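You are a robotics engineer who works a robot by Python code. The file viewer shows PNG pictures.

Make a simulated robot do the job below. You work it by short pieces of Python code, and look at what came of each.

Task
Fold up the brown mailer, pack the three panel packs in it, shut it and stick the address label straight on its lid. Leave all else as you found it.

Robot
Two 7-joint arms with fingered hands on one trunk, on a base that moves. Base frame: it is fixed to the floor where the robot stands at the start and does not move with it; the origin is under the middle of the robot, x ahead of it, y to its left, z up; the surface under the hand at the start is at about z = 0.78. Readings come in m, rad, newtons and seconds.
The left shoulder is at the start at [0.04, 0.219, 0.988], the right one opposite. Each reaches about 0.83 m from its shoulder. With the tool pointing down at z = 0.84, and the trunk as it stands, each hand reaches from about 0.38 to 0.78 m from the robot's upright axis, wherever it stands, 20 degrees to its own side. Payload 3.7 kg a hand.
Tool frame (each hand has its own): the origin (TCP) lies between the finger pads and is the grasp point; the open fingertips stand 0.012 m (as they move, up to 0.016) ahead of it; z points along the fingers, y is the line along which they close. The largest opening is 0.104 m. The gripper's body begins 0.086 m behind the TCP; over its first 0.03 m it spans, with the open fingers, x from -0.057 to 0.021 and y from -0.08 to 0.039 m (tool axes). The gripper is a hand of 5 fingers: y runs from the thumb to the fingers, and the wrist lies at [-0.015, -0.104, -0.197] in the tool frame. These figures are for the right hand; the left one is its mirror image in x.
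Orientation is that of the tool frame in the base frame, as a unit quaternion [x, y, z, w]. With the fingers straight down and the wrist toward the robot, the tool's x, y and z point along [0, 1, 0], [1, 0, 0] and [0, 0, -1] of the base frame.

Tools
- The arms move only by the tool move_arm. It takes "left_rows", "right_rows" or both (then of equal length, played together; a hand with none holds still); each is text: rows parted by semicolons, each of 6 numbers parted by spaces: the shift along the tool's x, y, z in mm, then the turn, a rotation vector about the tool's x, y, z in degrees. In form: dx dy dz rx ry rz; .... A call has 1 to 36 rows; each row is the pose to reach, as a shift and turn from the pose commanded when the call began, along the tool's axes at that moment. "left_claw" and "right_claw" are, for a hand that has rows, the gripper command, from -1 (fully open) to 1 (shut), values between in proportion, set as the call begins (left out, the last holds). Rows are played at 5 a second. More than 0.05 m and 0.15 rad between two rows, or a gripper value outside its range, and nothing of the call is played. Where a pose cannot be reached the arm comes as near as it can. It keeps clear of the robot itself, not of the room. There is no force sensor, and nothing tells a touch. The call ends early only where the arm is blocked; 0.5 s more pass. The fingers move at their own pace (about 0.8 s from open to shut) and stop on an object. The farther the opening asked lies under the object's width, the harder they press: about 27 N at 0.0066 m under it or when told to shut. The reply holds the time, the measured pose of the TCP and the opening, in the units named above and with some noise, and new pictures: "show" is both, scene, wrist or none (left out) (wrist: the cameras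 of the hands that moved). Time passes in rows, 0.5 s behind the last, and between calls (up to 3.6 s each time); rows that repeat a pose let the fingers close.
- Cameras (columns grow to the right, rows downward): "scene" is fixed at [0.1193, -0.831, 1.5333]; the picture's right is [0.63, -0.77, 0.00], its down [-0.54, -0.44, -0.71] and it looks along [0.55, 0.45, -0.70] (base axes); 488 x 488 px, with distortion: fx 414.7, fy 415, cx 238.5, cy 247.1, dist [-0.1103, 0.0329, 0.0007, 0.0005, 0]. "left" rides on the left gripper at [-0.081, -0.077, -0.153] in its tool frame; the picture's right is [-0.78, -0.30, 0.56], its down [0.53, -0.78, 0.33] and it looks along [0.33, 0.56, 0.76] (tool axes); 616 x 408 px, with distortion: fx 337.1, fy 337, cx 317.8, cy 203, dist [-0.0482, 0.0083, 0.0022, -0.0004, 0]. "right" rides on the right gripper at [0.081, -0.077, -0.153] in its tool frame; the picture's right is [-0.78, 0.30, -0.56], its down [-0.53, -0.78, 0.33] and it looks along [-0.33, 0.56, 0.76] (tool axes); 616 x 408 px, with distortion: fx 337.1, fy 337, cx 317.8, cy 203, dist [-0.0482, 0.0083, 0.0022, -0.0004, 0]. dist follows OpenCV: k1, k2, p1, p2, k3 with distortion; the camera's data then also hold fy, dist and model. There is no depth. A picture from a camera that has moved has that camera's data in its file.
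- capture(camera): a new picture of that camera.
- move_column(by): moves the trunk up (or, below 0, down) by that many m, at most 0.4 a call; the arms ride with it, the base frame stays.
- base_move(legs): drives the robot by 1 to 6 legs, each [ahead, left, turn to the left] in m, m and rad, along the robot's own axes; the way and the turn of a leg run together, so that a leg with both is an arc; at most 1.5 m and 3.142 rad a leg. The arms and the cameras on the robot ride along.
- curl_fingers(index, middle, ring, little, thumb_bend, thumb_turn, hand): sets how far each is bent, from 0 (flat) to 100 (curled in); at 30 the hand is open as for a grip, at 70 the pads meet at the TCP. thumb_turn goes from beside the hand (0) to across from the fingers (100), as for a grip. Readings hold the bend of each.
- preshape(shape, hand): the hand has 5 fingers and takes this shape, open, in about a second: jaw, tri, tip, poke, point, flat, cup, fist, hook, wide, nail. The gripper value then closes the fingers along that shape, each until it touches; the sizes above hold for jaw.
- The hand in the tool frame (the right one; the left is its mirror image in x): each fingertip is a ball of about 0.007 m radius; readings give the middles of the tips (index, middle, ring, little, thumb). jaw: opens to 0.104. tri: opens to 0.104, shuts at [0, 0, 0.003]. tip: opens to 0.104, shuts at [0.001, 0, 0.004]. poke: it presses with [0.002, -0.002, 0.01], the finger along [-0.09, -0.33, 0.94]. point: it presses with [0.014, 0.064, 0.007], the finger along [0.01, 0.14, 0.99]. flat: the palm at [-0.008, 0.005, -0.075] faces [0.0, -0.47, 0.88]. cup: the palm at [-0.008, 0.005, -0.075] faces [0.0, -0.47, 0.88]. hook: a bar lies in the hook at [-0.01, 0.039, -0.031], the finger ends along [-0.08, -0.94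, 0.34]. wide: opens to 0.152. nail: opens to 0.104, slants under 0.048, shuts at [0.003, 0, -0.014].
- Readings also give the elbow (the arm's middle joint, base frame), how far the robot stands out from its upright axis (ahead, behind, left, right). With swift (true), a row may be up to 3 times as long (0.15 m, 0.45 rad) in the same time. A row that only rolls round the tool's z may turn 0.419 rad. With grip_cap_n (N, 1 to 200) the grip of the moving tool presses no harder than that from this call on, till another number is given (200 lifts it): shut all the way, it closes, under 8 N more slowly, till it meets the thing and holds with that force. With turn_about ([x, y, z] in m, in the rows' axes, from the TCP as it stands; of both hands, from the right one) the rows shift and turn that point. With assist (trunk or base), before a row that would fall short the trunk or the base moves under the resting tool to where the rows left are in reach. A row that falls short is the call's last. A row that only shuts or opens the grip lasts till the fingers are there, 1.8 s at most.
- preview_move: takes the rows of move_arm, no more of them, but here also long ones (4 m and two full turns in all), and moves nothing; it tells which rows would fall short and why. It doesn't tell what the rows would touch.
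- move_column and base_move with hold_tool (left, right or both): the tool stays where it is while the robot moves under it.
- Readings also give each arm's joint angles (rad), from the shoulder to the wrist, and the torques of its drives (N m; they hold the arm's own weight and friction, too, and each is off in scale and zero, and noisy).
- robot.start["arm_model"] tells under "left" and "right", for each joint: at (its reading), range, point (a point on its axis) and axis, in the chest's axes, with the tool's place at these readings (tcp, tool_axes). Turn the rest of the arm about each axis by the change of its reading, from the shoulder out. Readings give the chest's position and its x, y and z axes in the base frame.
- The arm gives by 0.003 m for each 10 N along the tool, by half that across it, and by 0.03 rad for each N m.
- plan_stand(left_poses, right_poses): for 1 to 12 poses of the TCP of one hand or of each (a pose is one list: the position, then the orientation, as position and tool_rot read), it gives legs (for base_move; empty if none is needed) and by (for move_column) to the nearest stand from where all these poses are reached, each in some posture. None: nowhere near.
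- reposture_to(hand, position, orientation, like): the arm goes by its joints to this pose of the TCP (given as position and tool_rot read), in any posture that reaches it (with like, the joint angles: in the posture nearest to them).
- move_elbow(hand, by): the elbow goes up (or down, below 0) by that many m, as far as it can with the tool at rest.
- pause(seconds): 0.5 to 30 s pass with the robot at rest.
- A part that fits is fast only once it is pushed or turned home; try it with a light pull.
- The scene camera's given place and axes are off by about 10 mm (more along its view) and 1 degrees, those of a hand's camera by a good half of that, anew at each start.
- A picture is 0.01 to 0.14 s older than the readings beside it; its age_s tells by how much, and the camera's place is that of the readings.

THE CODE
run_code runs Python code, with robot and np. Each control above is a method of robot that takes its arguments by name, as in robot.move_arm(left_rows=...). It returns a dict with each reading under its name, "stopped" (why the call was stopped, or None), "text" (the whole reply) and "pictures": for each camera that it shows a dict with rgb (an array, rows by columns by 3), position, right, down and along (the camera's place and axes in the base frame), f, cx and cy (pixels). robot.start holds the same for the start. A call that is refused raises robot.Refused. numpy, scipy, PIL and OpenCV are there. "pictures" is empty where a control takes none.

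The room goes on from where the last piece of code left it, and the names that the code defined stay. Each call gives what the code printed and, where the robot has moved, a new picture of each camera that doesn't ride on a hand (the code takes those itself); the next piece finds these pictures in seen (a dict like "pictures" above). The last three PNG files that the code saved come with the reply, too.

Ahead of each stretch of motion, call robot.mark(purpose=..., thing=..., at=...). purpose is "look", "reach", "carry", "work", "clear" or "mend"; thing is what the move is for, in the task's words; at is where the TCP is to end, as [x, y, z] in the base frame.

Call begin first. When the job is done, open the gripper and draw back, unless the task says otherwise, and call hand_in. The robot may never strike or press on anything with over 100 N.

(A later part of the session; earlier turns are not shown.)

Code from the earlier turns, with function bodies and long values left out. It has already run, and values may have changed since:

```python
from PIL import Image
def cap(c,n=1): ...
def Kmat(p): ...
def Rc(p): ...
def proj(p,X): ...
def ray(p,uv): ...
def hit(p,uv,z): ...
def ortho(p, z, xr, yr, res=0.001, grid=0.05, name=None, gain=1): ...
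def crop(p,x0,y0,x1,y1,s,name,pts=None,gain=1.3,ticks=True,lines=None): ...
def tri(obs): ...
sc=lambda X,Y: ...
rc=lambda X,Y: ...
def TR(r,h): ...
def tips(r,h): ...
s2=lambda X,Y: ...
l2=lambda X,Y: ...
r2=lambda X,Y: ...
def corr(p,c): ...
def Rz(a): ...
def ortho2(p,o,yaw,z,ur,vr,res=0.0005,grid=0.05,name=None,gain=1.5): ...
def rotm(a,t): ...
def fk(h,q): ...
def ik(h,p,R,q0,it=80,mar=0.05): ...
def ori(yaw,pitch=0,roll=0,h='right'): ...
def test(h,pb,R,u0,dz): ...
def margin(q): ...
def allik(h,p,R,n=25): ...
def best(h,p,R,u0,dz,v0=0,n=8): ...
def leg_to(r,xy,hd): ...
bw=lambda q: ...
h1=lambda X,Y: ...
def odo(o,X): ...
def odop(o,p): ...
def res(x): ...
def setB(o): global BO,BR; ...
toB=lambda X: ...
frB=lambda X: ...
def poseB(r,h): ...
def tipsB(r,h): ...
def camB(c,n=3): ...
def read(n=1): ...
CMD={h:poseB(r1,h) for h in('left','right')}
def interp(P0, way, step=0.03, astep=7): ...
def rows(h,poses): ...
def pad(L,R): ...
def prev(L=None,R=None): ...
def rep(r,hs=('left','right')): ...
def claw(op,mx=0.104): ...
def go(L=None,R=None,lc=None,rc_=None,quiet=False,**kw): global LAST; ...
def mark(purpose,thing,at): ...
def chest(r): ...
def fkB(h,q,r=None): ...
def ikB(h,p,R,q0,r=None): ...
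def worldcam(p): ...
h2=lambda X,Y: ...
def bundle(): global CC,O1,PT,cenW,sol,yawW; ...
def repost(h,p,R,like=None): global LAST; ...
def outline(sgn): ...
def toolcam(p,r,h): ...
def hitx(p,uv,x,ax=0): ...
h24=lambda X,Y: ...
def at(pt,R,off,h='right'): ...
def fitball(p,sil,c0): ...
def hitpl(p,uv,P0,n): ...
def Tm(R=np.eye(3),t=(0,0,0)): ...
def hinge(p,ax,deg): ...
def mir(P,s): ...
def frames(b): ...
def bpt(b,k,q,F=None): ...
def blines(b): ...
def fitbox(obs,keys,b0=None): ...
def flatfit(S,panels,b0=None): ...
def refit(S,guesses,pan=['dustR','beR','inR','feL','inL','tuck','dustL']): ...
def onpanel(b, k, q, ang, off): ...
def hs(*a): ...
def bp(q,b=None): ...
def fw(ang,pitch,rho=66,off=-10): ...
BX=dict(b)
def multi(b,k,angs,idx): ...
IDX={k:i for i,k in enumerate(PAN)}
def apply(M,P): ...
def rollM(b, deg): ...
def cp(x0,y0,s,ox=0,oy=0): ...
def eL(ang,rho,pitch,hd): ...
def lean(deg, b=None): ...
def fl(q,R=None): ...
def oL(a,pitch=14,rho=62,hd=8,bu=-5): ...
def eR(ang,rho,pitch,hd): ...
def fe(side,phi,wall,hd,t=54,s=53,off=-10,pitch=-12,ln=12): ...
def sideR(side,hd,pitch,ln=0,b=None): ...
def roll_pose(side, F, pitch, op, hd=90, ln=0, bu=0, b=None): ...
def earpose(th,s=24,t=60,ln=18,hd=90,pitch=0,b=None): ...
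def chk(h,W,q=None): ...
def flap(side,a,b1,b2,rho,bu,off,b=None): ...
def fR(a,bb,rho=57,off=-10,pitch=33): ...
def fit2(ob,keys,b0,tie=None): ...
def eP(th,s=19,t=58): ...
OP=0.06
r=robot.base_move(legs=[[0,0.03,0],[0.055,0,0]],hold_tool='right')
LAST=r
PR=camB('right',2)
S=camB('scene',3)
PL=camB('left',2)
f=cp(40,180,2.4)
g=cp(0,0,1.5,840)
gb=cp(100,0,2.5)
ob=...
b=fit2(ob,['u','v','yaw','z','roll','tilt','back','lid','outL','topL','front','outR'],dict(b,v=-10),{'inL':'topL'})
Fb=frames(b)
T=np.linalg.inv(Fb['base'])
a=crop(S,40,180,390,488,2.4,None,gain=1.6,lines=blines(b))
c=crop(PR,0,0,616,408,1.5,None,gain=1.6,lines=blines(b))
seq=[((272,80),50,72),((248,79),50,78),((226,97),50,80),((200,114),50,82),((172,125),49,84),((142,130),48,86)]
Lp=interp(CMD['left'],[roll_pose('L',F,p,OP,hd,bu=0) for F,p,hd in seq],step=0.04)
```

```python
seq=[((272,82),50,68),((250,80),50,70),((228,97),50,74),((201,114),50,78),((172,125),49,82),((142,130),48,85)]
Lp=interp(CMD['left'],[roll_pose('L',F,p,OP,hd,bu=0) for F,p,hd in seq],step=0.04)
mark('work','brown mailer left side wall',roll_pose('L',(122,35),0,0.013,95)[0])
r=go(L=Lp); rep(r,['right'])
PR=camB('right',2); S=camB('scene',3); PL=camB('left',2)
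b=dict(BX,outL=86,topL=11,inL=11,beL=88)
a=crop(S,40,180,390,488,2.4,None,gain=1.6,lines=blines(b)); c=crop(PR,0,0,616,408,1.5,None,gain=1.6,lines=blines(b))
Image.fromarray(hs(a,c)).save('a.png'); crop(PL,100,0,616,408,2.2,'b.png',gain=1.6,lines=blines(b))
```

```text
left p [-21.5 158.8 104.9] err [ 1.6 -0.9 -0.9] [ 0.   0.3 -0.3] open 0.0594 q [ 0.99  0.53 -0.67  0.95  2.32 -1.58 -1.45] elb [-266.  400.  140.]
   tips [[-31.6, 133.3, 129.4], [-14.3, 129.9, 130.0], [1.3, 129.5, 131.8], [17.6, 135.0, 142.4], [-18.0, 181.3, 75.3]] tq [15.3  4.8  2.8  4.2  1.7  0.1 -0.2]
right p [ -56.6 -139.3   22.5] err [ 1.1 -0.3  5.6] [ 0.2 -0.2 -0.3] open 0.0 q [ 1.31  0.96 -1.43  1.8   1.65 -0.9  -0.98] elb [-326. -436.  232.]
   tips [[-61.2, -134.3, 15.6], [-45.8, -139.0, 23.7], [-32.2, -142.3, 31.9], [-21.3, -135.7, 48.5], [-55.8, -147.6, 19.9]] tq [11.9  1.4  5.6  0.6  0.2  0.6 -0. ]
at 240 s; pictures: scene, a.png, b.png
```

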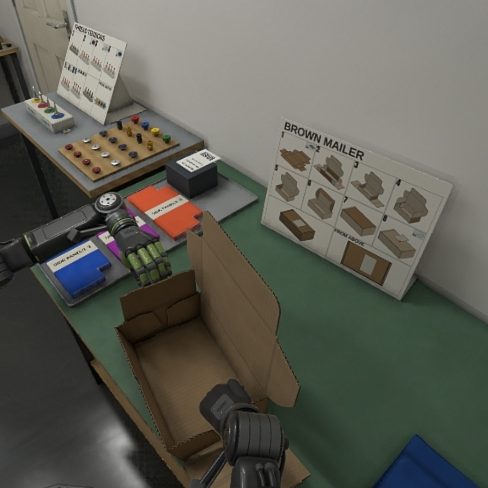

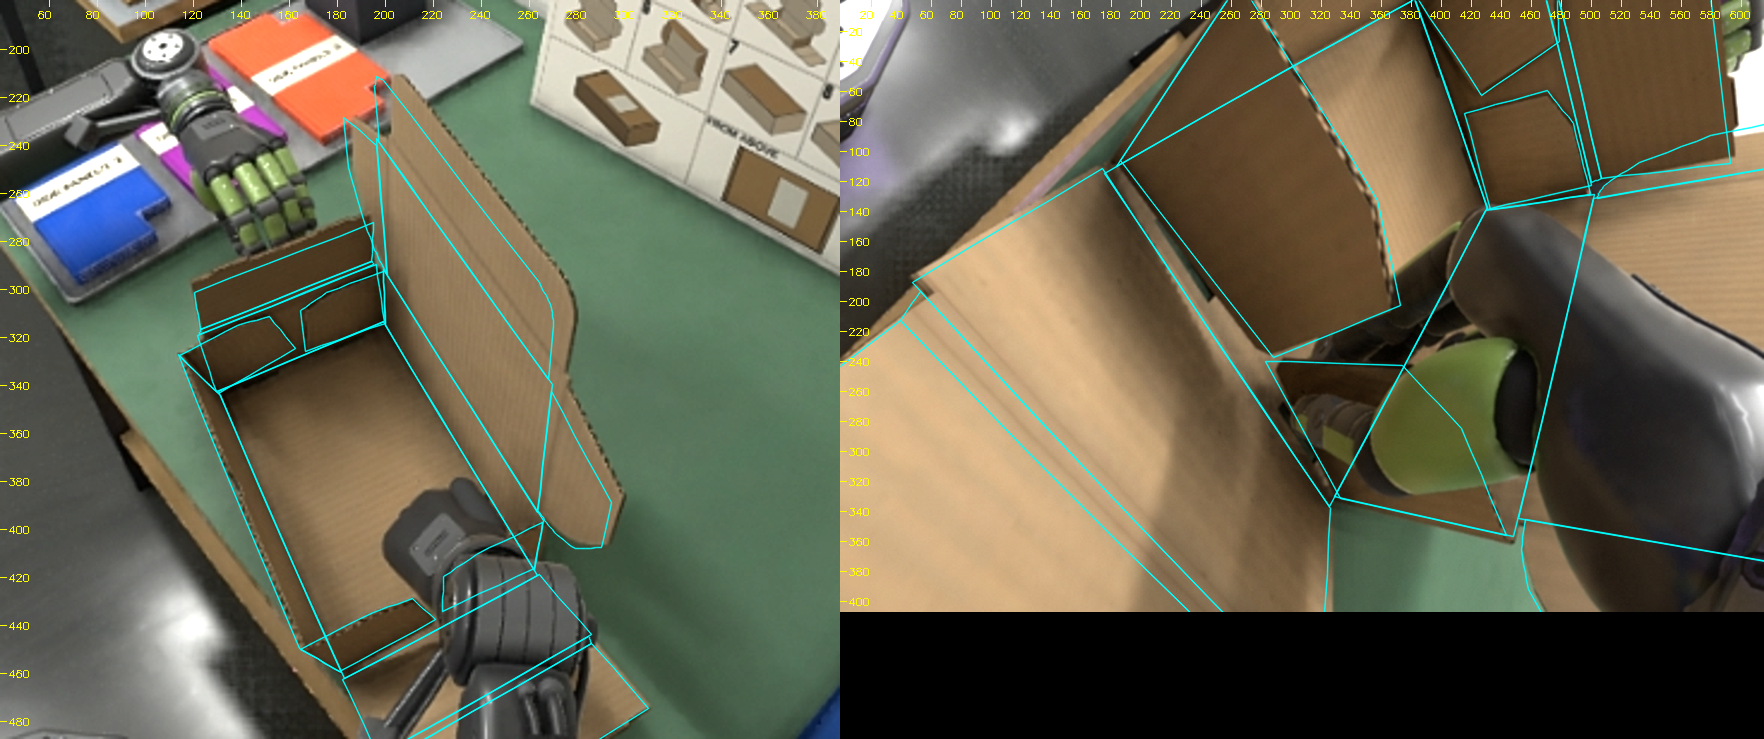

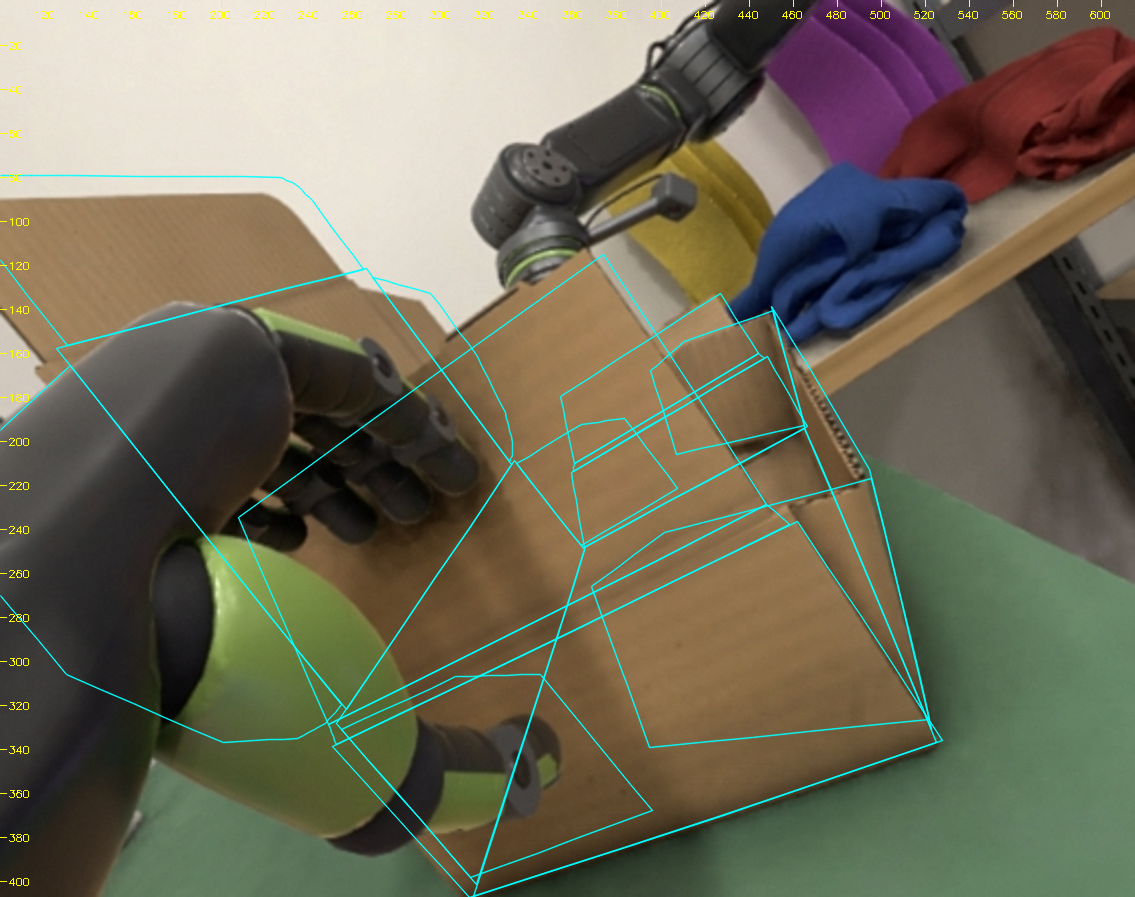

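```python
seq=[((126,130),48,87),((112,124),48,89),((102,114),47,90),((96,102),43,90)]
Lp=interp(CMD['left'],[roll_pose('L',F,p,OP,hd,bu=0) for F,p,hd in seq],step=0.04)
r=go(L=Lp); rep(r,['right'])
PR=camB('right',2); S=camB('scene',3); PL=camB('left',2)
b=dict(BX,outL=89,topL=39,inL=39,beL=89,back=85,lid=1)
a=crop(S,70,210,310,400,4,None,gain=1.8,lines=[blines(b)[IDX[k]] for k in('base','outL','inL','front','back')]); c=crop(PR,300,0,616,250,2.5,None,gain=1.8,lines=[blines(b)[IDX[k]] for k in('base','outL','inL','front','back')])
Image.fromarray(hs(a,c)).save('a.png'); crop(PL,100,0,616,408,2.2,'b.png',gain=1.6,lines=[blines(b)[IDX[k]] for k in('base','outL','inL','front','back')])
```

```text
left p [-30.1 117.7  82.1] err [0.9 0.2 1.7] [-0.5 -0.2 -0.4] open 0.0607 q [ 1.02  0.45 -0.76  0.94  2.26 -1.58 -1.48] elb [-253.  378.  138.]
   tips [[-43.3, 89.7, 105.9], [-27.0, 85.8, 105.5], [-10.8, 84.4, 107.2], [5.5, 87.7, 118.6], [-23.7, 141.9, 54.4]] tq [14.5  3.   1.2  4.4  0.5 -0.  -0.1]
right p [ -56.3 -139.8   23. ] err [ 1.3 -0.8  6.1] [ 0.4 -0.3 -0.3] open 0.0 q [ 1.31  0.96 -1.43  1.8   1.65 -0.9  -0.98] elb [-321. -435.  232.]
   tips [[-60.9, -134.7, 16.1], [-46.8, -137.9, 24.1], [-32.0, -142.8, 32.4], [-21.1, -136.3, 49.1], [-55.5, -148.0, 20.4]] tq [11.3  0.7  4.9  0.8  0.5  0.3  0. ]
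at 241 s; pictures: scene, a.png, b.png
```

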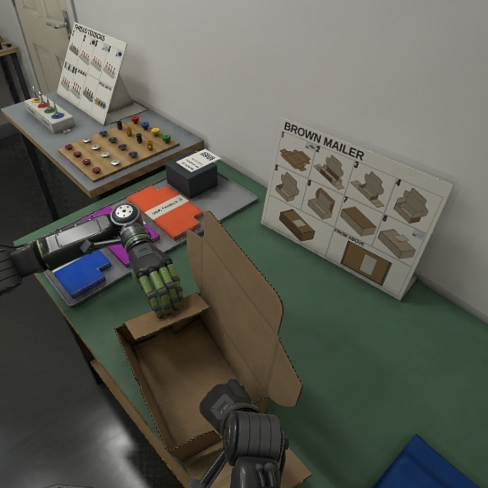

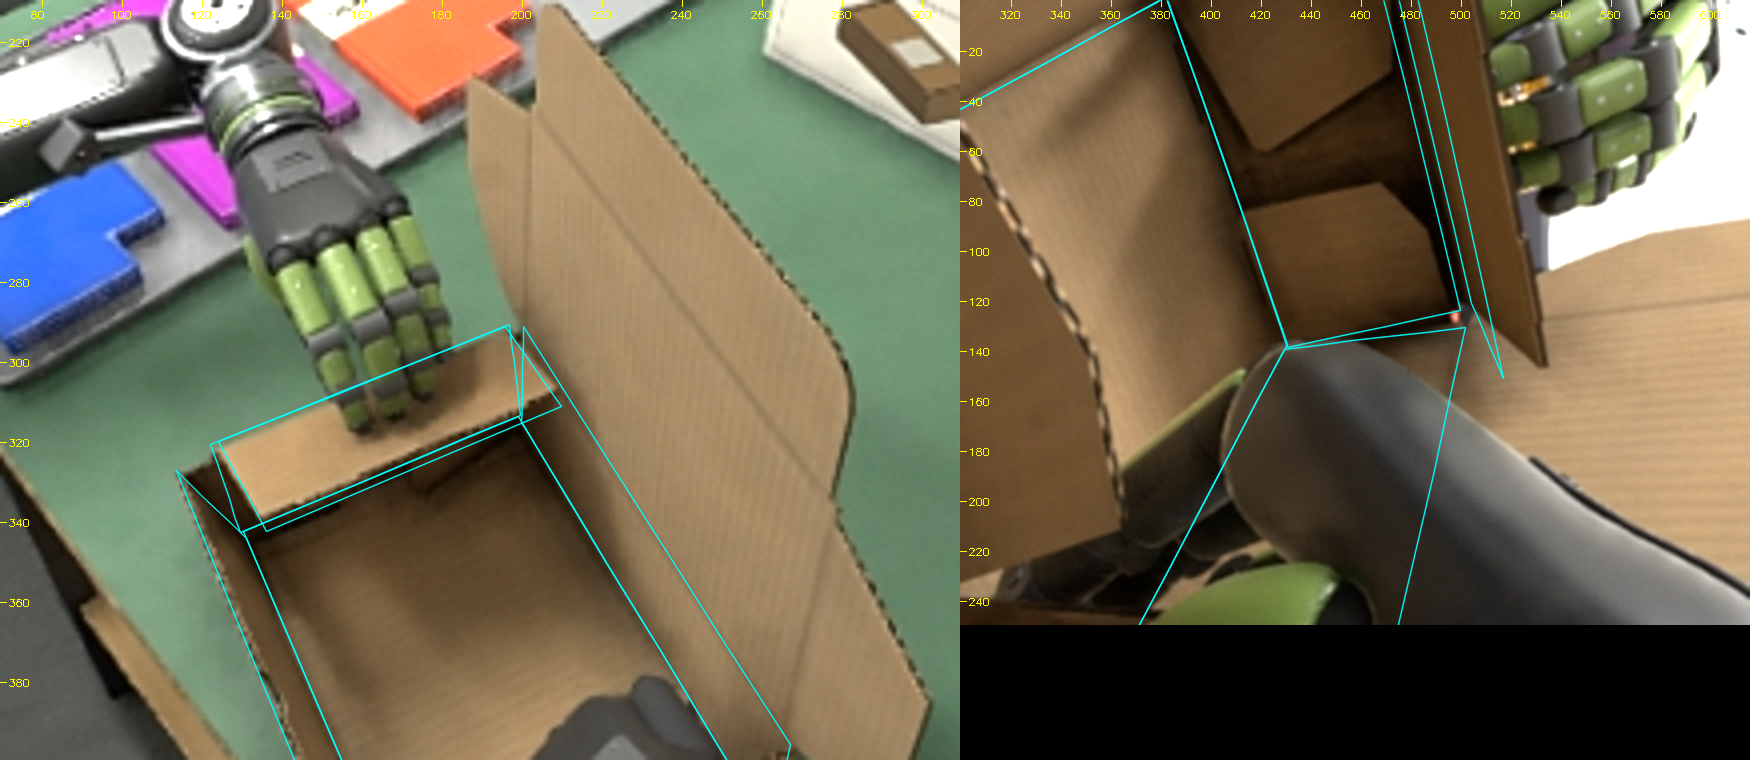

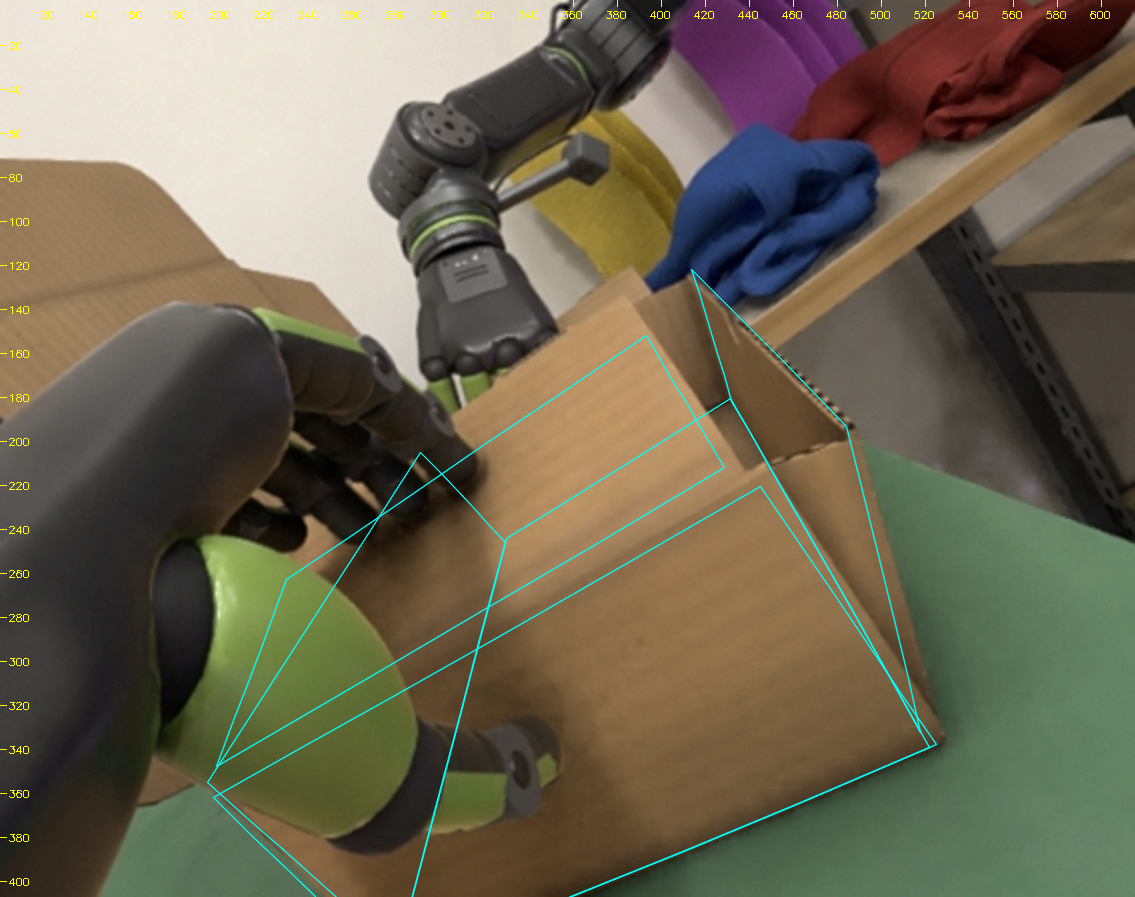

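```python
def roll_T(side,T,pitch,op,hd=90,ln=0,bu=-11,b=None):
    b=b or BX; h='left' if side=='L' else 'right'; sg=1 if side=='L' else -1
    R=sideR(side,hd,pitch,ln,b)
    return at(bp((bu,sg*T[0],T[1]),b),R,(0.0,-(op/2+0.007),0.0035),h)
Lp=interp(CMD['left'],[roll_T('L',T,p,0.048,hd) for T,p,hd in [((150,52),37,90),((149,48),30,90),((149,45),23,91),((150,43),16,91),((153,42),10,92)]],astep=8)
prev(L=Lp)
r=go(L=Lp,lc=claw(0.048)); rep(r,['right'])
PR=camB('right',2); S=camB('scene',3); PL=camB('left',2)
b=dict(BX,outL=87,topL=67,inL=67,beL=89,back=86,lid=1,front=80)
ks_=('base','outL','inL','front','back')
a=crop(S,70,210,310,400,4,None,gain=1.8,lines=[blines(b)[IDX[k]] for k in ks_]); c=crop(PR,300,0,616,250,2.5,None,gain=1.8,lines=[blines(b)[IDX[k]] for k in ks_])
Image.fromarray(hs(a,c)).save('a.png'); crop(PL,100,0,616,408,2.2,'b.png',gain=1.6,lines=[blines(b)[IDX[k]] for k in ks_])
```

```text
every row is in reach
left fingertips at the last pose, as now bent (base frame): [[0.399, -0.404, 0.837], [0.415, -0.411, 0.837], [0.43, -0.417, 0.84], [0.443, -0.422, 0.853], [0.435, -0.337, 0.824]]
left p [-31.2 112.4  75.6] err [ 1.6 -2.1 24.8] [-3.  -0.1  0.2] open 0.0476 q [ 1.2   0.47 -0.96  1.16  1.91 -1.52 -1.23] elb [-234.  379.  186.]
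   tips [[-46.2, 81.4, 80.4], [-30.4, 76.1, 80.3], [-13.0, 76.0, 83.0], [0.5, 71.8, 94.8], [-24.8, 134.7, 67.8]] tq [-1.9  1.9 -7.  -1.7 -6.  -1.3 -0.6]
right p [ -58.  -141.2   21.9] err [-0.4 -2.2  5. ] [ 0.1 -0.5 -0.4] open 0.0 q [ 1.31  0.96 -1.43  1.79  1.65 -0.9  -0.98] elb [-321. -435.  232.]
   tips [[-62.6, -136.2, 15.0], [-48.5, -139.4, 23.0], [-33.8, -143.3, 32.3], [-22.9, -137.6, 48.1], [-57.3, -149.5, 19.4]] tq [10.9  0.8  5.3  2.3  0.9  0.2  0.1]
at 242 s; pictures: scene, a.png, b.png
```

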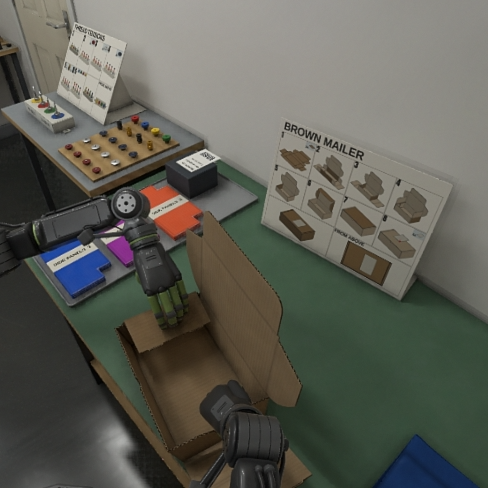

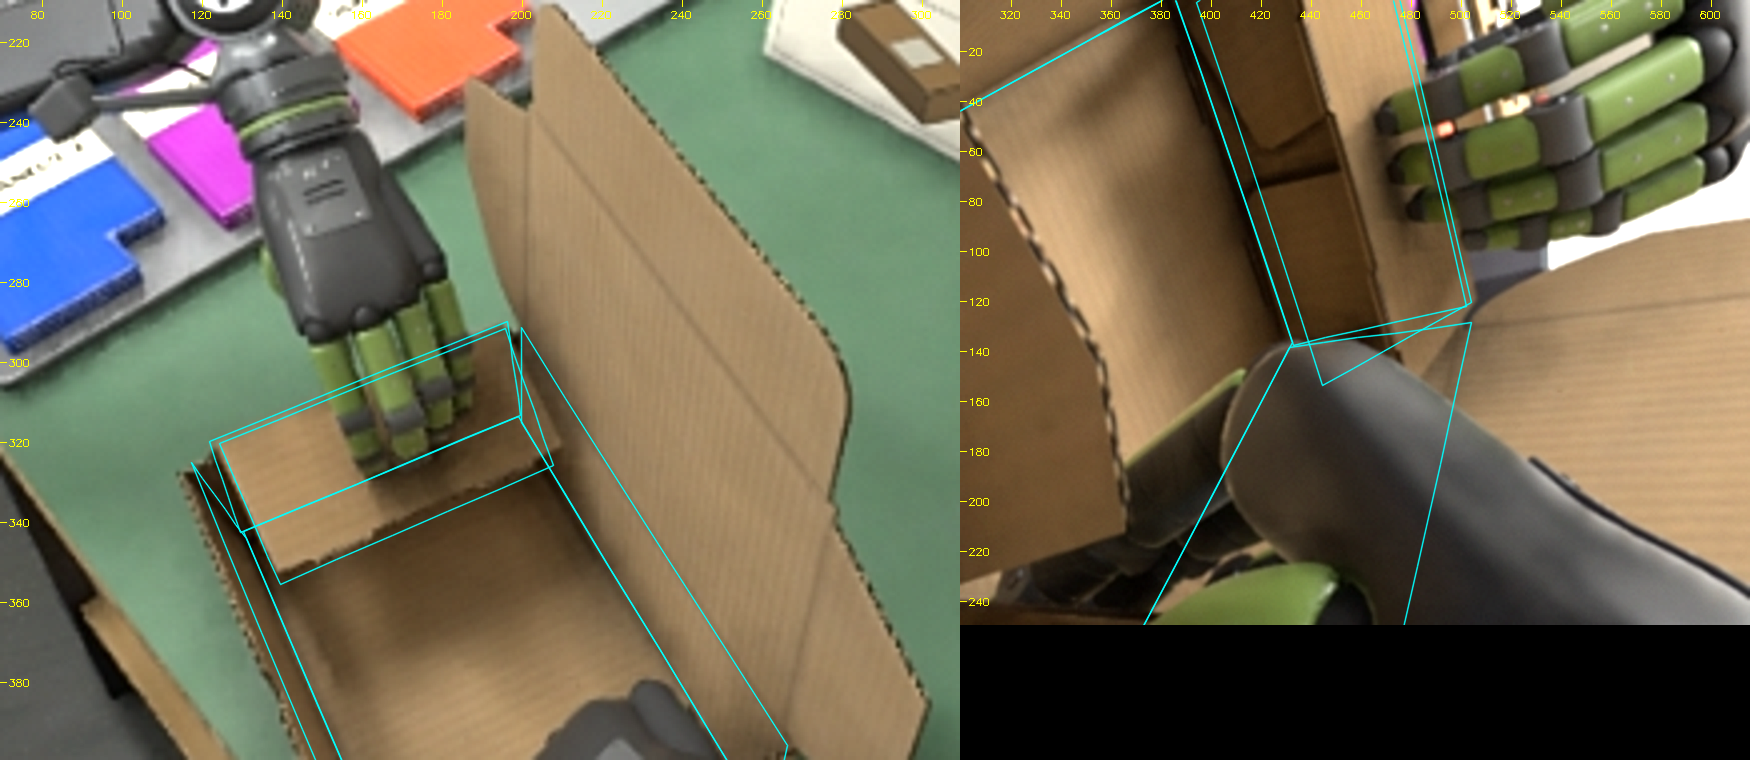

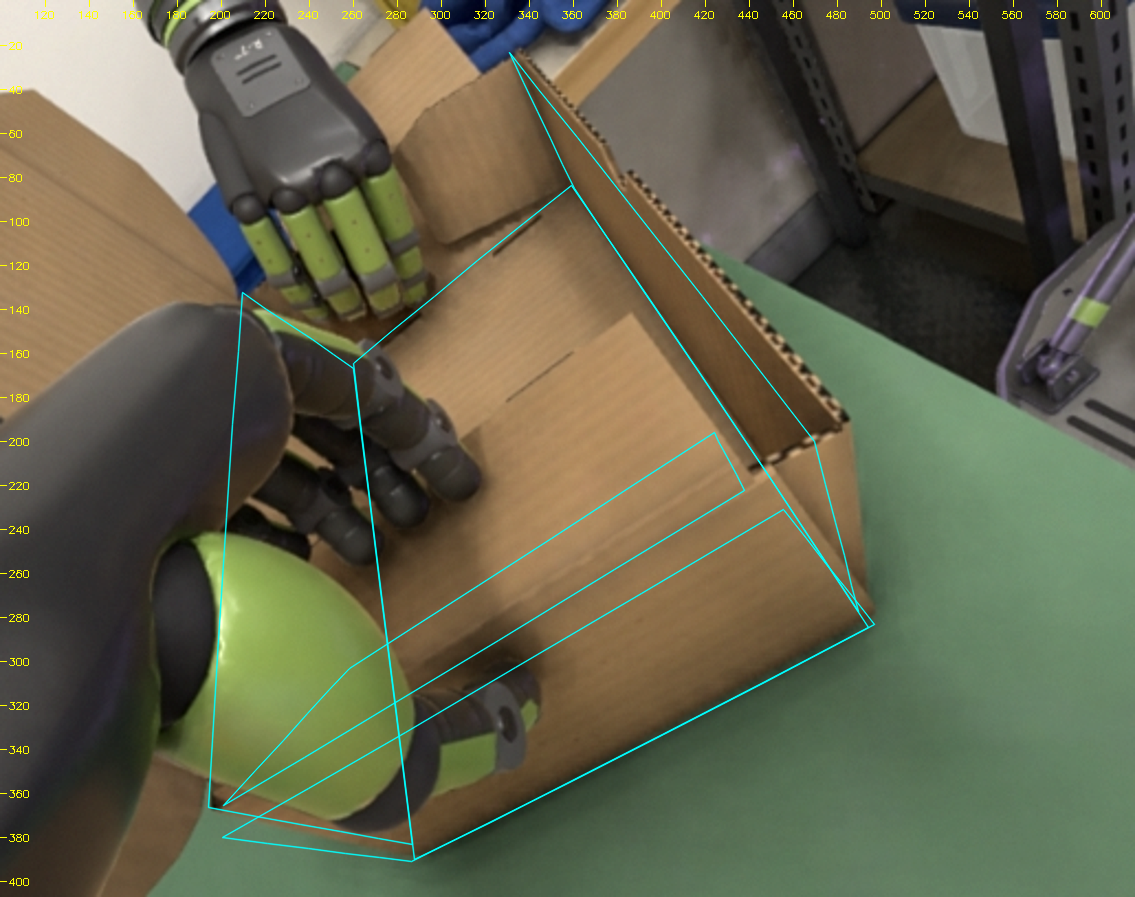

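```python
PR=camB('right',6); S=camB('scene',8); PL=camB('left',6)
a=crop(S,105,270,235,370,9,None,gain=2.0); Image.fromarray(a).save('a.png')
c=crop(PR,370,0,560,170,6,None,gain=2.6); Image.fromarray(c).save('b.png')
crop(PL,280,130,520,370,4.5,'c.png',gain=1.7)
q=np.array(LAST['left_joint angles']); p,R,pts,ax=fkB('left',q)
J=np.array([np.r_[np.cross(ax[i],p-pts[i]),ax[i]] for i in range(7)])
d=np.array(LAST['left_joint torques'])-np.array([14.5,2.5,4,3.0,0.6,0.3,0])
print(np.round(J,3)); w=np.linalg.lstsq(J*np.array([.2,.2,.2,.3,1,1,1])[:,None],d*np.array([.2,.2,.2,.3,1,1,1]),rcond=None)[0]; print(w.round(2))
T=np.linalg.inv(frames(BX)['base']); print([((T[:3,:3]@p+T[:3,3])*1000).round(1) for p in list(tipsB(LAST,'left'))], LAST['left_bend'])
```

```text
[[ 0.205 -0.001  0.482 -0.009 -1.     0.001]
 [ 0.132  0.522 -0.05   0.364 -0.002  0.931]
 [ 0.137 -0.015  0.332 -0.834 -0.446  0.325]
 [-0.174 -0.182  0.121 -0.062 -0.51  -0.858]
 [-0.116 -0.13   0.14  -0.837  0.494 -0.234]
 [ 0.182 -0.12   0.042 -0.492 -0.493  0.717]
 [-0.037  0.     0.011  0.196  0.74   0.643]]
[ 12.21  -5.13 -34.92   2.31   1.22  -1.71]
[array([-17.2,  87.8,  80.4]), array([-0.5, 86.4, 80.3]), array([16.4, 90.5, 83. ]), array([30.4, 89.6, 94.8]), array([ -9.2, 144.6,  67.8])] [50.0, 49.0, 52.0, 51.0, 56.0, 100.0]
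at 242 s; pictures: a.png, b.png, c.png
```

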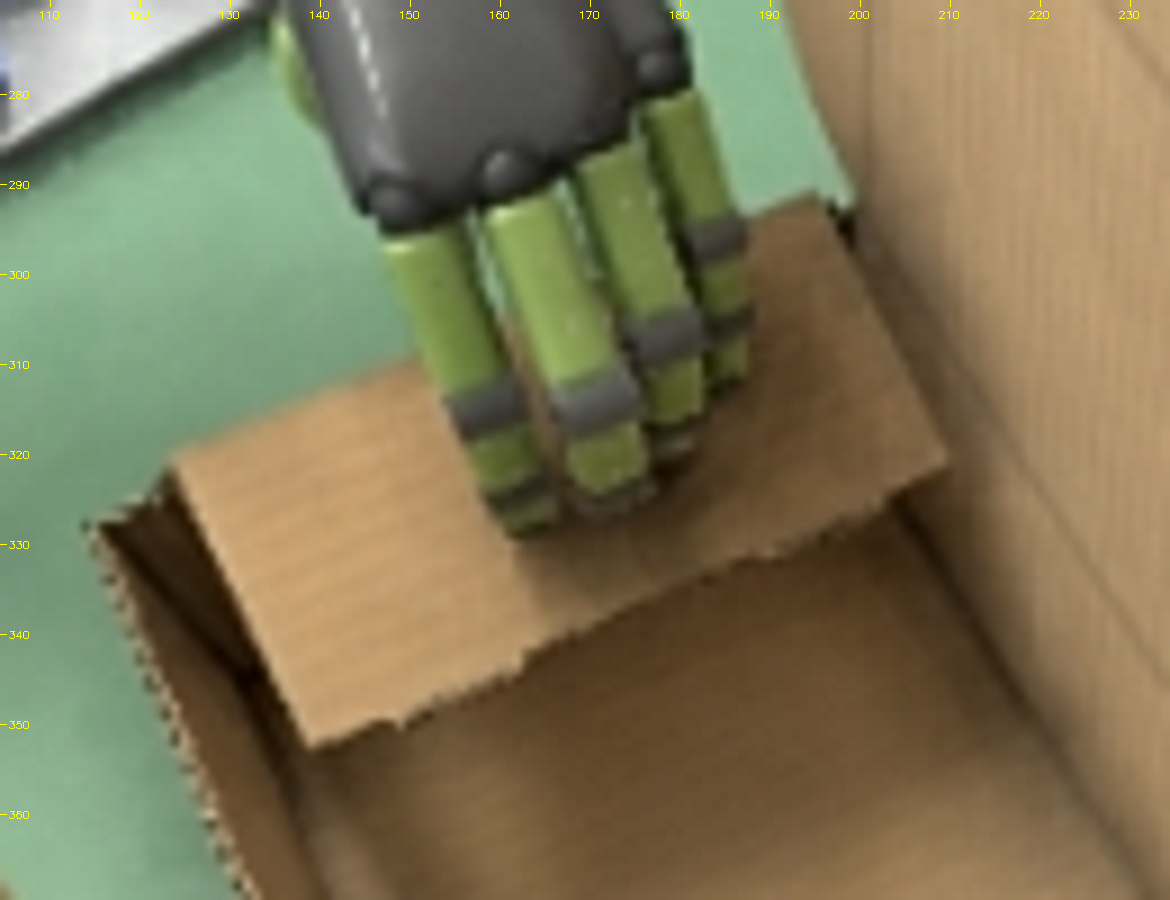

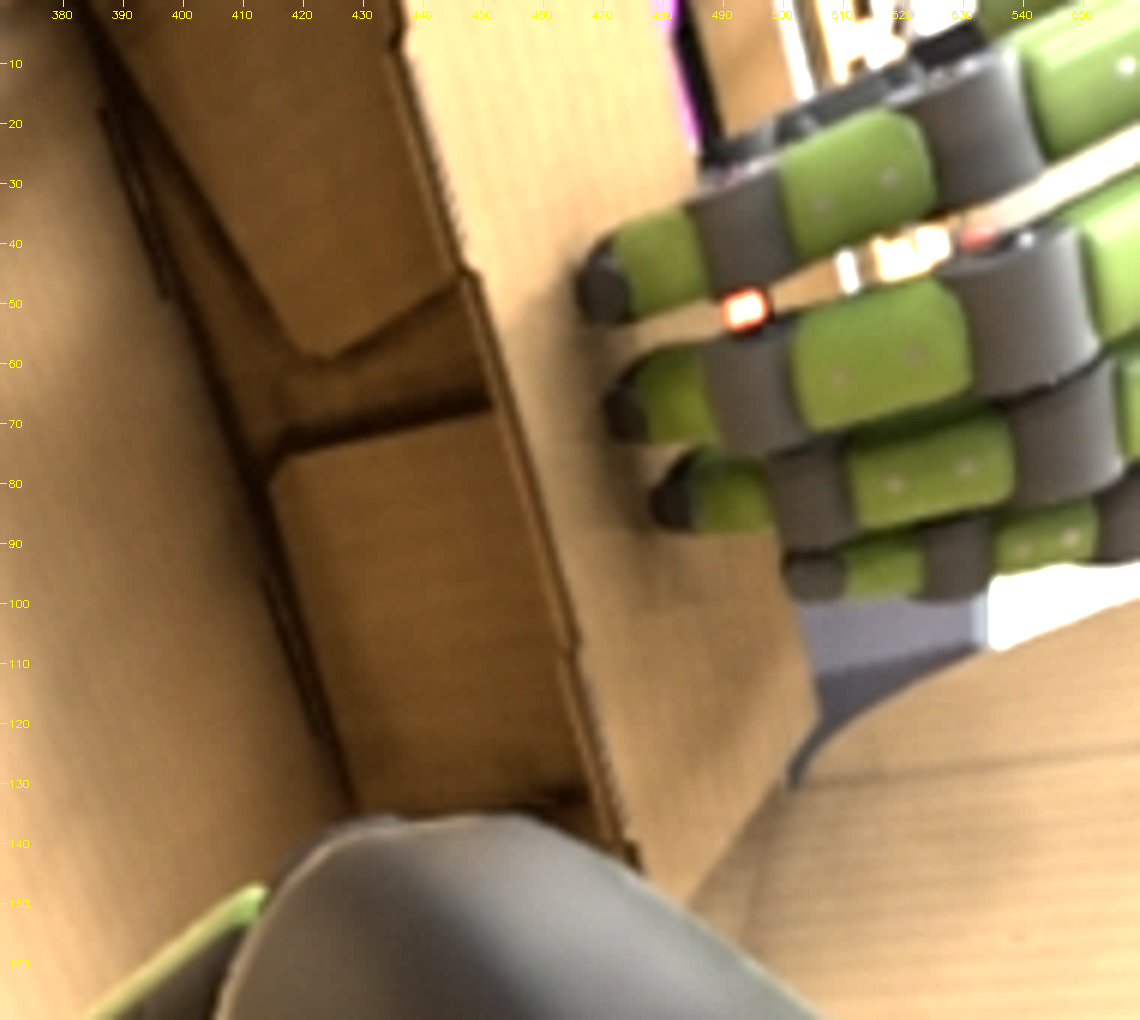

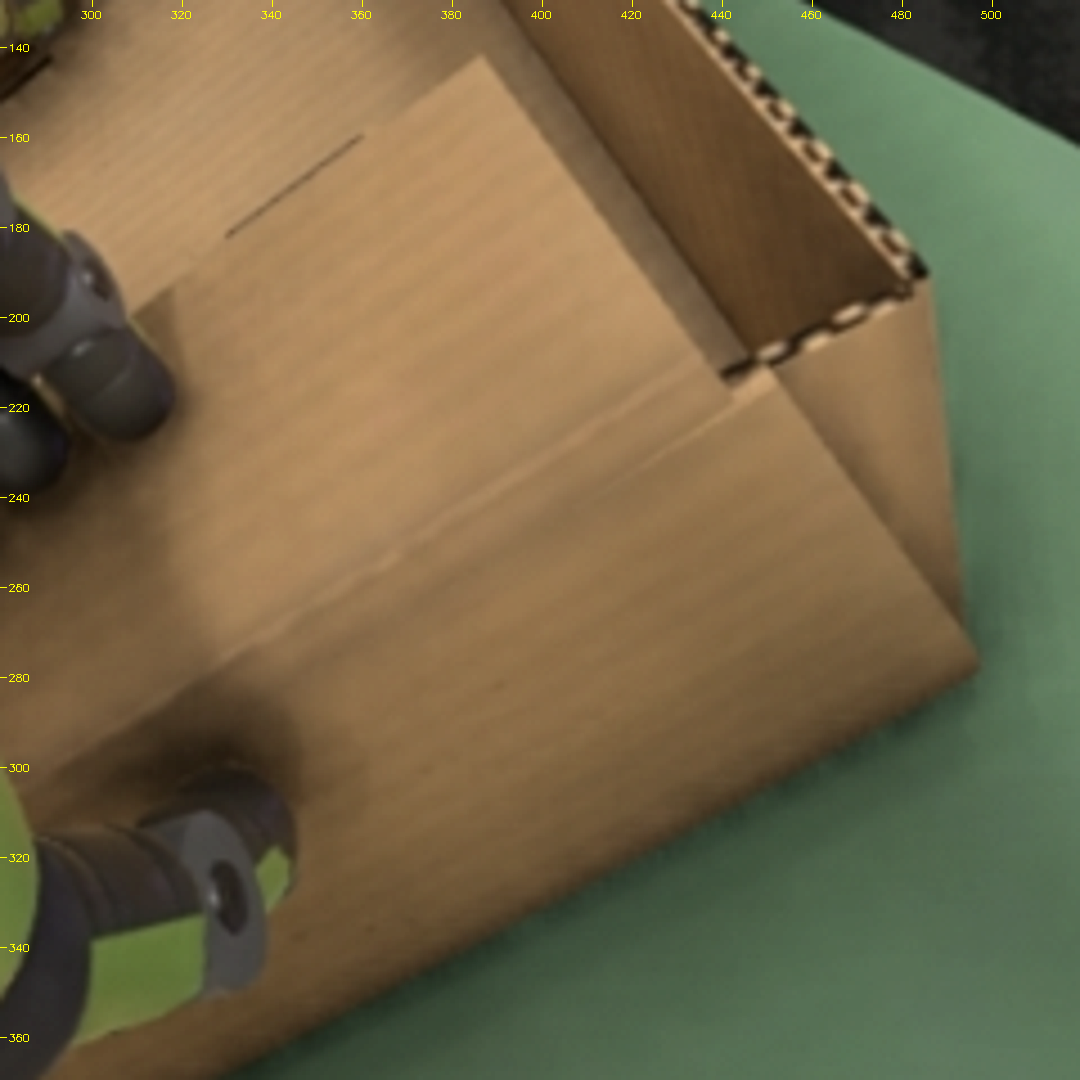

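```python
T=np.linalg.inv(frames(BX)['base']); loc=lambda X:((T[:3,:3]@X+T[:3,3])*1000).round(1)
sa=cp(105,270,9); rb=cp(370,0,6); lc=cp(280,130,4.5)
for nm,o in [('inner front end',[(PL,lc(484,57)),(S,sa(308,748))]),('outer front top',[(PL,lc(770,366)),(S,sa(172,457))]),('front wall top',[(PL,lc(925,275)),(S,sa(88,524))]),
  ('strip back top',[(S,sa(812,192)),(PR,rb(818,712))]),('tab back-a',[(S,sa(752,556)),(PR,rb(565,655))]),('tab front-b',[(S,sa(522,668)),(PR,rb(468,275))]),('tab front-a',[(S,sa(400,724)),(PR,rb(392,45))])]:
    X,res=tri(o); print(nm,loc(X),res)
print('base corner',loc(hit(PL,[lc(978,663)],-0.002)[0]))
# rays against the plane bu=-79
def hitplane(p,uv,axis,val):
    d=T[:3,:3]@ray(p,[uv])[0]; o=(T[:3,:3]@p['position']+T[:3,3])*1000; t=(val-o[axis])/d[axis]; return (o+d*t).round(1)
for nm,uv,bu in [('in end',lc(484,57),-75.5),('light line',lc(697,355),-78),('strip low',lc(735,390),-80),('strip low2',lc(735,403),-80),('outer top',lc(770,366),-82),('outer top outer',lc(775,378),-82),('outer foot',lc(978,663),-82)]: print(nm,hitplane(PL,uv,0,bu))
print('ear edge',hitplane(PL,lc(725,375),1,135.5),hitplane(PL,lc(905,288),1,135.5))
print('front ear low tip',hitplane(PR,rb(322,358),1,134),'back ear low tip',hitplane(PR,rb(268,465),1,134),hitplane(PR,rb(492,412),1,134))
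```

```text
inner front end [-76.7  59.5  67.9] [array([-0.2,  0.1]), array([-0.1, -0. ])]
outer front top [-82.2 136.1  80.3] [array([-6.1,  3.5]), array([-1.4,  0.5])]
front wall top [-101.4  132.4   74.2] [array([-0.6,  0.4]), array([-0.2,  0. ])]
strip back top [ 76.4 137.6  81.1] [array([-0., -0.]), array([-0.,  0.])]
tab back-a [26.8 63.  62.9] [array([ 0.2, -0. ]), array([-0.1, -0.5])]
tab front-b [-29.1  58.4  65.4] [array([-0., -0.]), array([-0., -0.])]
tab front-a [-58.2  58.4  64.3] [array([-0.5,  0.2]), array([0.4, 1.4])]
base corner [-84. 135.  -2.]
in end [-75.5  39.   50.8]
light line [-78.  107.1  49.1]
strip low [-80.  120.8  58.1]
strip low2 [-80.  131.5  71.4]
outer top [-82.   34.9 -63.2]
outer top outer [-82.   53.3 -41.2]
outer foot [ -82.    87.1 -112.7]
ear edge [-81.2 135.5  81.9] [-99.1 135.5  78.6]
front ear low tip [ -9.9 134.   18.8] back ear low tip [  5.  134.    3.7] [  8.1 134.   43.3]
at 242 s; pictures: none, as the robot has not moved
```

```python
Lp=interp(CMD['left'],[roll_T('L',(152,62),14,0.048,91)+(2,),roll_pose('L',(97,100),42,OP,90)+(4,)],astep=8)
mark('mend','brown mailer left side wall',Lp[-1][0])
r=go(L=Lp[:2],quiet=True)
r=go(L=Lp[2:],lc=claw(OP)); rep(r,['right'])
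PR=camB('right',3); S=camB('scene',4); PL=camB('left',3)
b=dict(BX,outL=90,topL=38,inL=38,beL=89,back=85,lid=1,front=74)
ks_=('base','outL','inL','front','back')
a=crop(S,70,210,310,400,4,None,gain=1.8,lines=[blines(b)[IDX[k]] for k in ks_]); c=crop(PR,300,0,616,250,2.5,None,gain=1.8,lines=[blines(b)[IDX[k]] for k in ks_+('feL','beL')])
Image.fromarray(hs(a,c)).save('a.png'); crop(PL,100,0,616,408,2.2,'b.png',gain=1.6,lines=[blines(b)[IDX[k]] for k in ks_])
```

```text
left p [-28.9 117.6  78.1] err [ 1.7 -1.2 -0.8] [ 0.   0.2 -0.1] open 0.0596 q [ 1.01  0.45 -0.74  0.94  2.22 -1.58 -1.48] elb [-255.  375.  142.]
   tips [[-41.2, 90.2, 98.9], [-25.0, 85.0, 100.2], [-8.5, 84.7, 103.6], [7.1, 85.6, 113.2], [-22.6, 143.4, 50.8]] tq [16.6  3.8  2.5  4.3  1.4 -0.  -0.1]
right p [ -57.6 -139.9   21.3] err [ 0.  -0.9  4.4] [ 0.2 -0.2 -0.3] open 0.0 q [ 1.31  0.96 -1.43  1.8   1.65 -0.9  -0.98] elb [-322. -433.  236.]
   tips [[-62.2, -134.8, 14.4], [-46.2, -138.4, 23.0], [-33.6, -143.1, 31.7], [-22.4, -136.2, 47.3], [-56.8, -148.1, 18.7]] tq [11.5  1.   5.5  0.9  0.3  0.5  0. ]
at 245 s; pictures: scene, a.png, b.png
```

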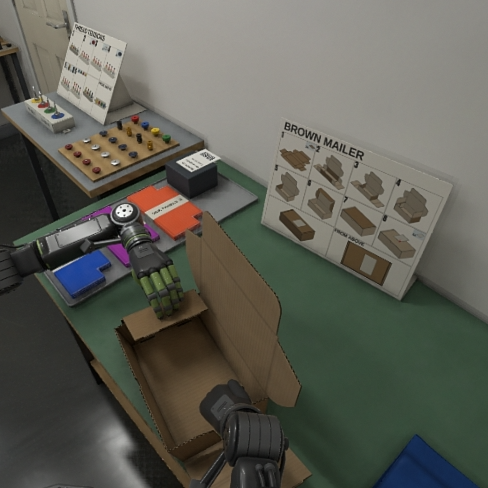

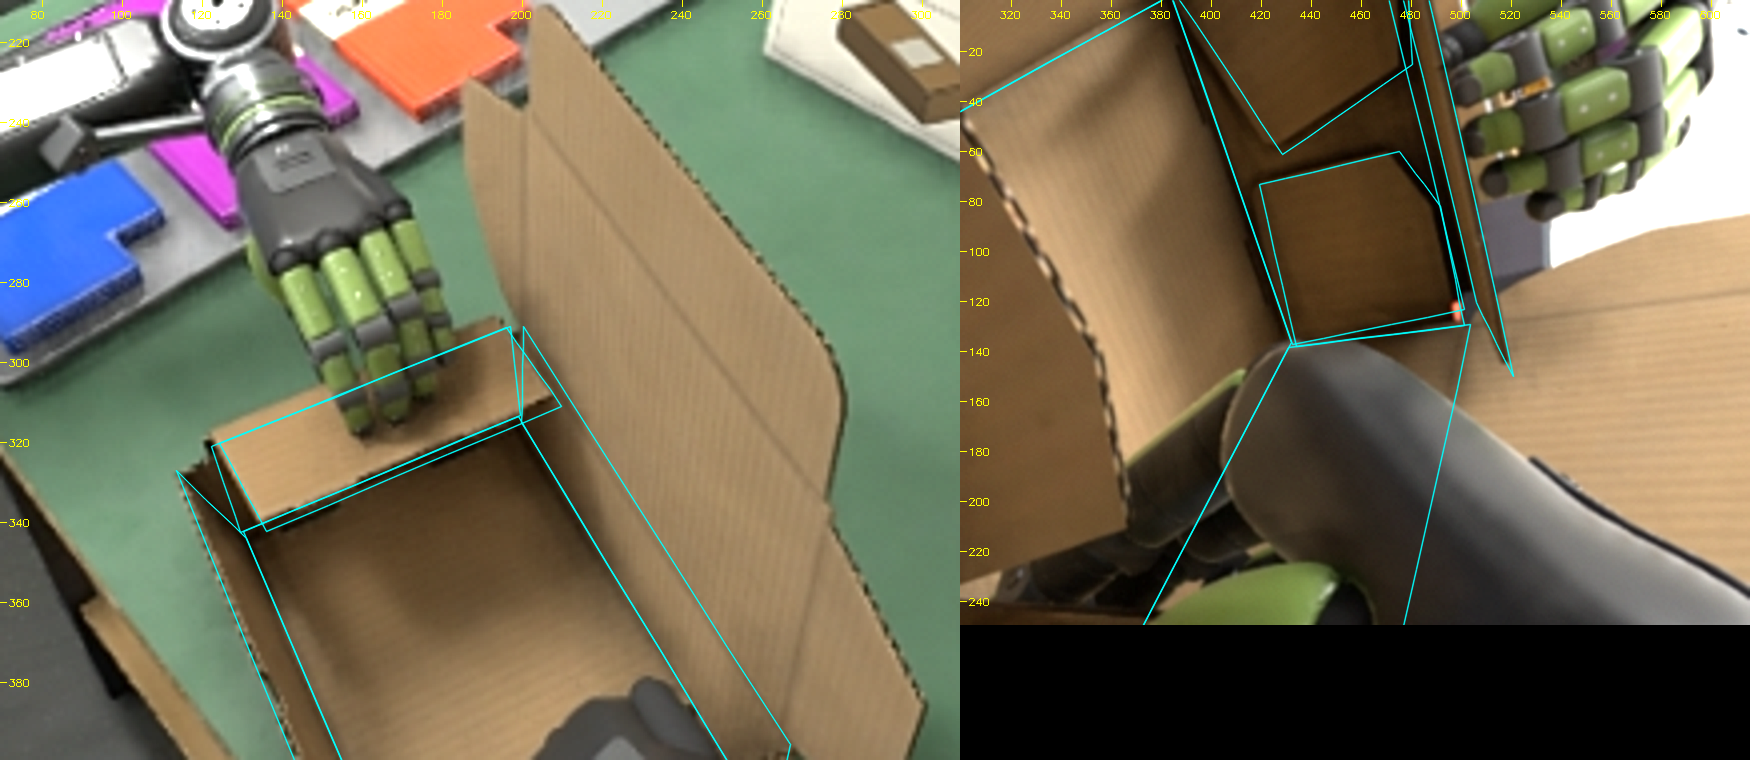

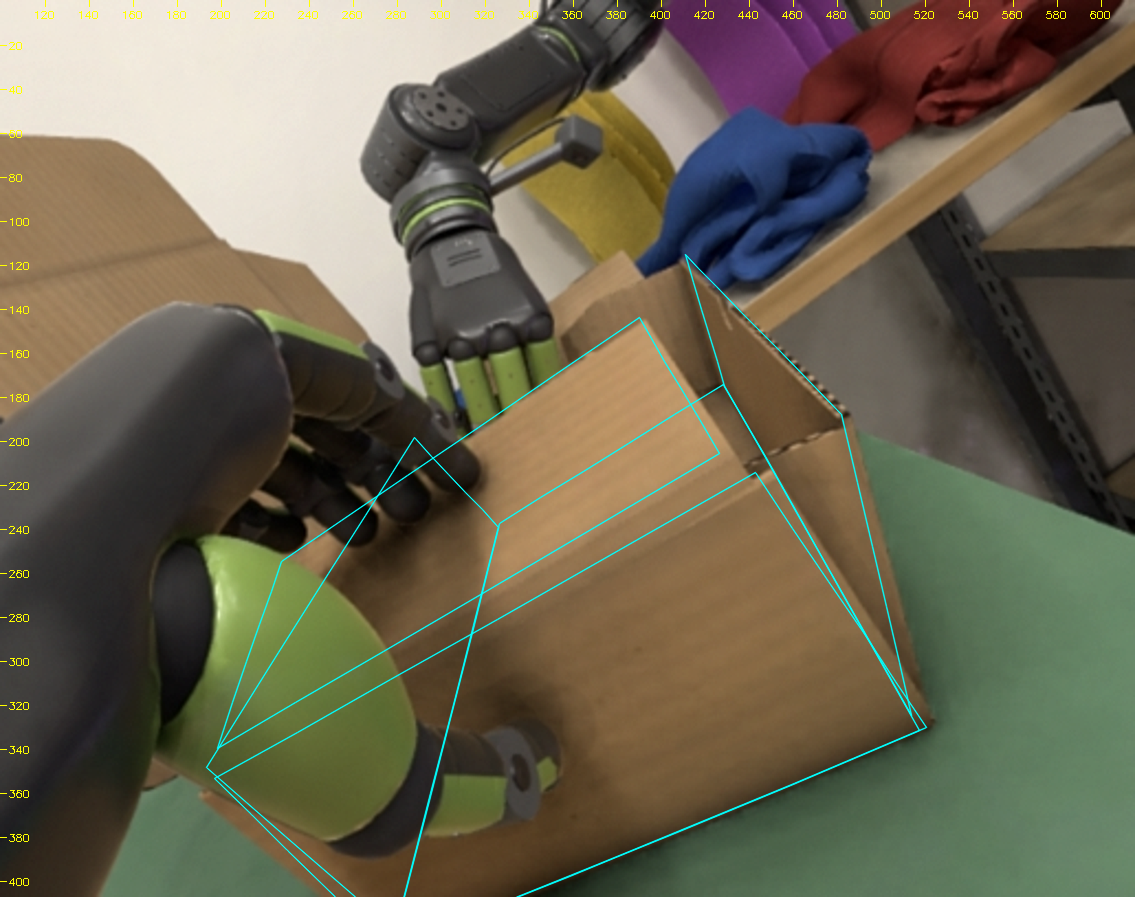

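```python
def spanpose(mid,pitch=13,h=-5,bvT=-114,b=None):
    # mid: (bu,z) of the TCP; thumb over bvT
    b=b or BX; R=ori(b['yaw']+h,pitch)
    return (bp((mid[0],bvT+0.0635*1000*np.sin(np.radians(h)),mid[1]),b),R)
PS=spanpose((-30,64))
HV=(PS[0]+[0,0,0.055],PS[1])
p0,R0=CMD['right']
Rp=interp(CMD['right'],[(p0+[0.001,0,0.006],R0,2),(p0+[0.004,0.002,0.10],lean(8)@ori(88,0),4),HV+(13,)],astep=8)
chk('right',Rp+[PS]); prev(R=Rp)
```

```text
[ -57. -139.   20.] [ 1.3   0.95 -1.43  1.79  1.65 -0.9  -0.99] e 0.0001 m 0.73 elb [-322. -433.  234.]
[ -57. -139.   23.] [ 1.31  0.95 -1.43  1.78  1.66 -0.91 -0.99] e 0.0000 m 0.73 elb [-322. -432.  235.]
[ -56. -139.   46.] [ 1.35  0.94 -1.41  1.76  1.72 -0.98 -0.97] e 0.0000 m 0.76 elb [-316. -429.  244.]
[ -55. -138.   70.] [ 1.4   0.92 -1.39  1.72  1.79 -1.06 -0.94] e 0.0000 m 0.79 elb [-310. -426.  253.]
[ -54. -138.   93.] [ 1.45  0.89 -1.37  1.68  1.84 -1.14 -0.91] e 0.0000 m 0.84 elb [-303. -421.  262.]
[ -54. -137.  117.] [ 1.49  0.87 -1.35  1.63  1.9  -1.21 -0.88] e 0.0000 m 0.79 elb [-296. -415.  272.]
[ -58. -135.  117.] [ 1.5   0.92 -1.37  1.72  1.82 -1.12 -0.7 ] e 0.0001 m 0.79 elb [-308. -426.  273.]
[ -62. -134.  117.] [ 1.5   0.96 -1.39  1.82  1.72 -1.04 -0.5 ] e 0.0001 m 0.70 elb [-319. -435.  274.]
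[ -66. -132.  117.] [ 1.51  1.   -1.41  1.91  1.6  -0.98 -0.27] e 0.0001 m 0.61 elb [-328. -442.  277.]
[ -70. -131.  118.] [ 1.53  1.02 -1.44  1.99  1.45 -0.95 -0.02] e 0.0001 m 0.52 elb [-335. -446.  279.]
[ -75. -129.  118.] [ 1.53  1.04 -1.45  2.07  1.29 -0.95  0.23] e 0.0001 m 0.45 elb [-338. -449.  279.]
[ -79. -128.  118.] [ 1.53  1.04 -1.46  2.14  1.13 -1.    0.49] e 0.0001 m 0.38 elb [-338. -449.  279.]
[ -83. -126.  118.] [ 1.52  1.02 -1.46  2.2   1.   -1.09  0.72] e 0.0001 m 0.31 elb [-334. -446.  277.]
[ -87. -125.  118.] [ 1.51  1.   -1.46  2.25  0.89 -1.2   0.93] e 0.0001 m 0.26 elb [-327. -441.  275.]
[ -91. -123.  118.] [ 1.5   0.96 -1.46  2.29  0.8  -1.33  1.12] e 0.0001 m 0.22 elb [-317. -433.  273.]
[ -96. -122.  119.] [ 1.5   0.9  -1.46  2.32  0.74 -1.47  1.29] e 0.0000 m 0.19 elb [-304. -423.  271.]
[-100. -120.  119.] [ 1.49  0.84 -1.46  2.33  0.71 -1.62  1.45] e 0.0000 m 0.18 elb [-290. -409.  269.]
[-104. -118.  119.] [ 1.49  0.77 -1.46  2.33  0.69 -1.76  1.6 ] e 0.0000 m 0.18 elb [-275. -393.  266.]
[-108. -117.  119.] [ 1.48  0.7  -1.46  2.32  0.7  -1.9   1.74] e 0.0000 m 0.11 elb [-262. -376.  263.]
[-108. -117.   64.] [ 1.38  0.71 -1.57  2.3   0.53 -1.84  1.79] e 0.0001 m 0.17 elb [-266. -377.  235.]
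every row is in reach
right fingertips at the last pose, as now bent (base frame): [[0.32, -0.587, 0.902], [0.308, -0.6, 0.904], [0.297, -0.611, 0.906], [0.292, -0.627, 0.918], [0.306, -0.585, 0.901]]
at 245 s; pictures: scene
```

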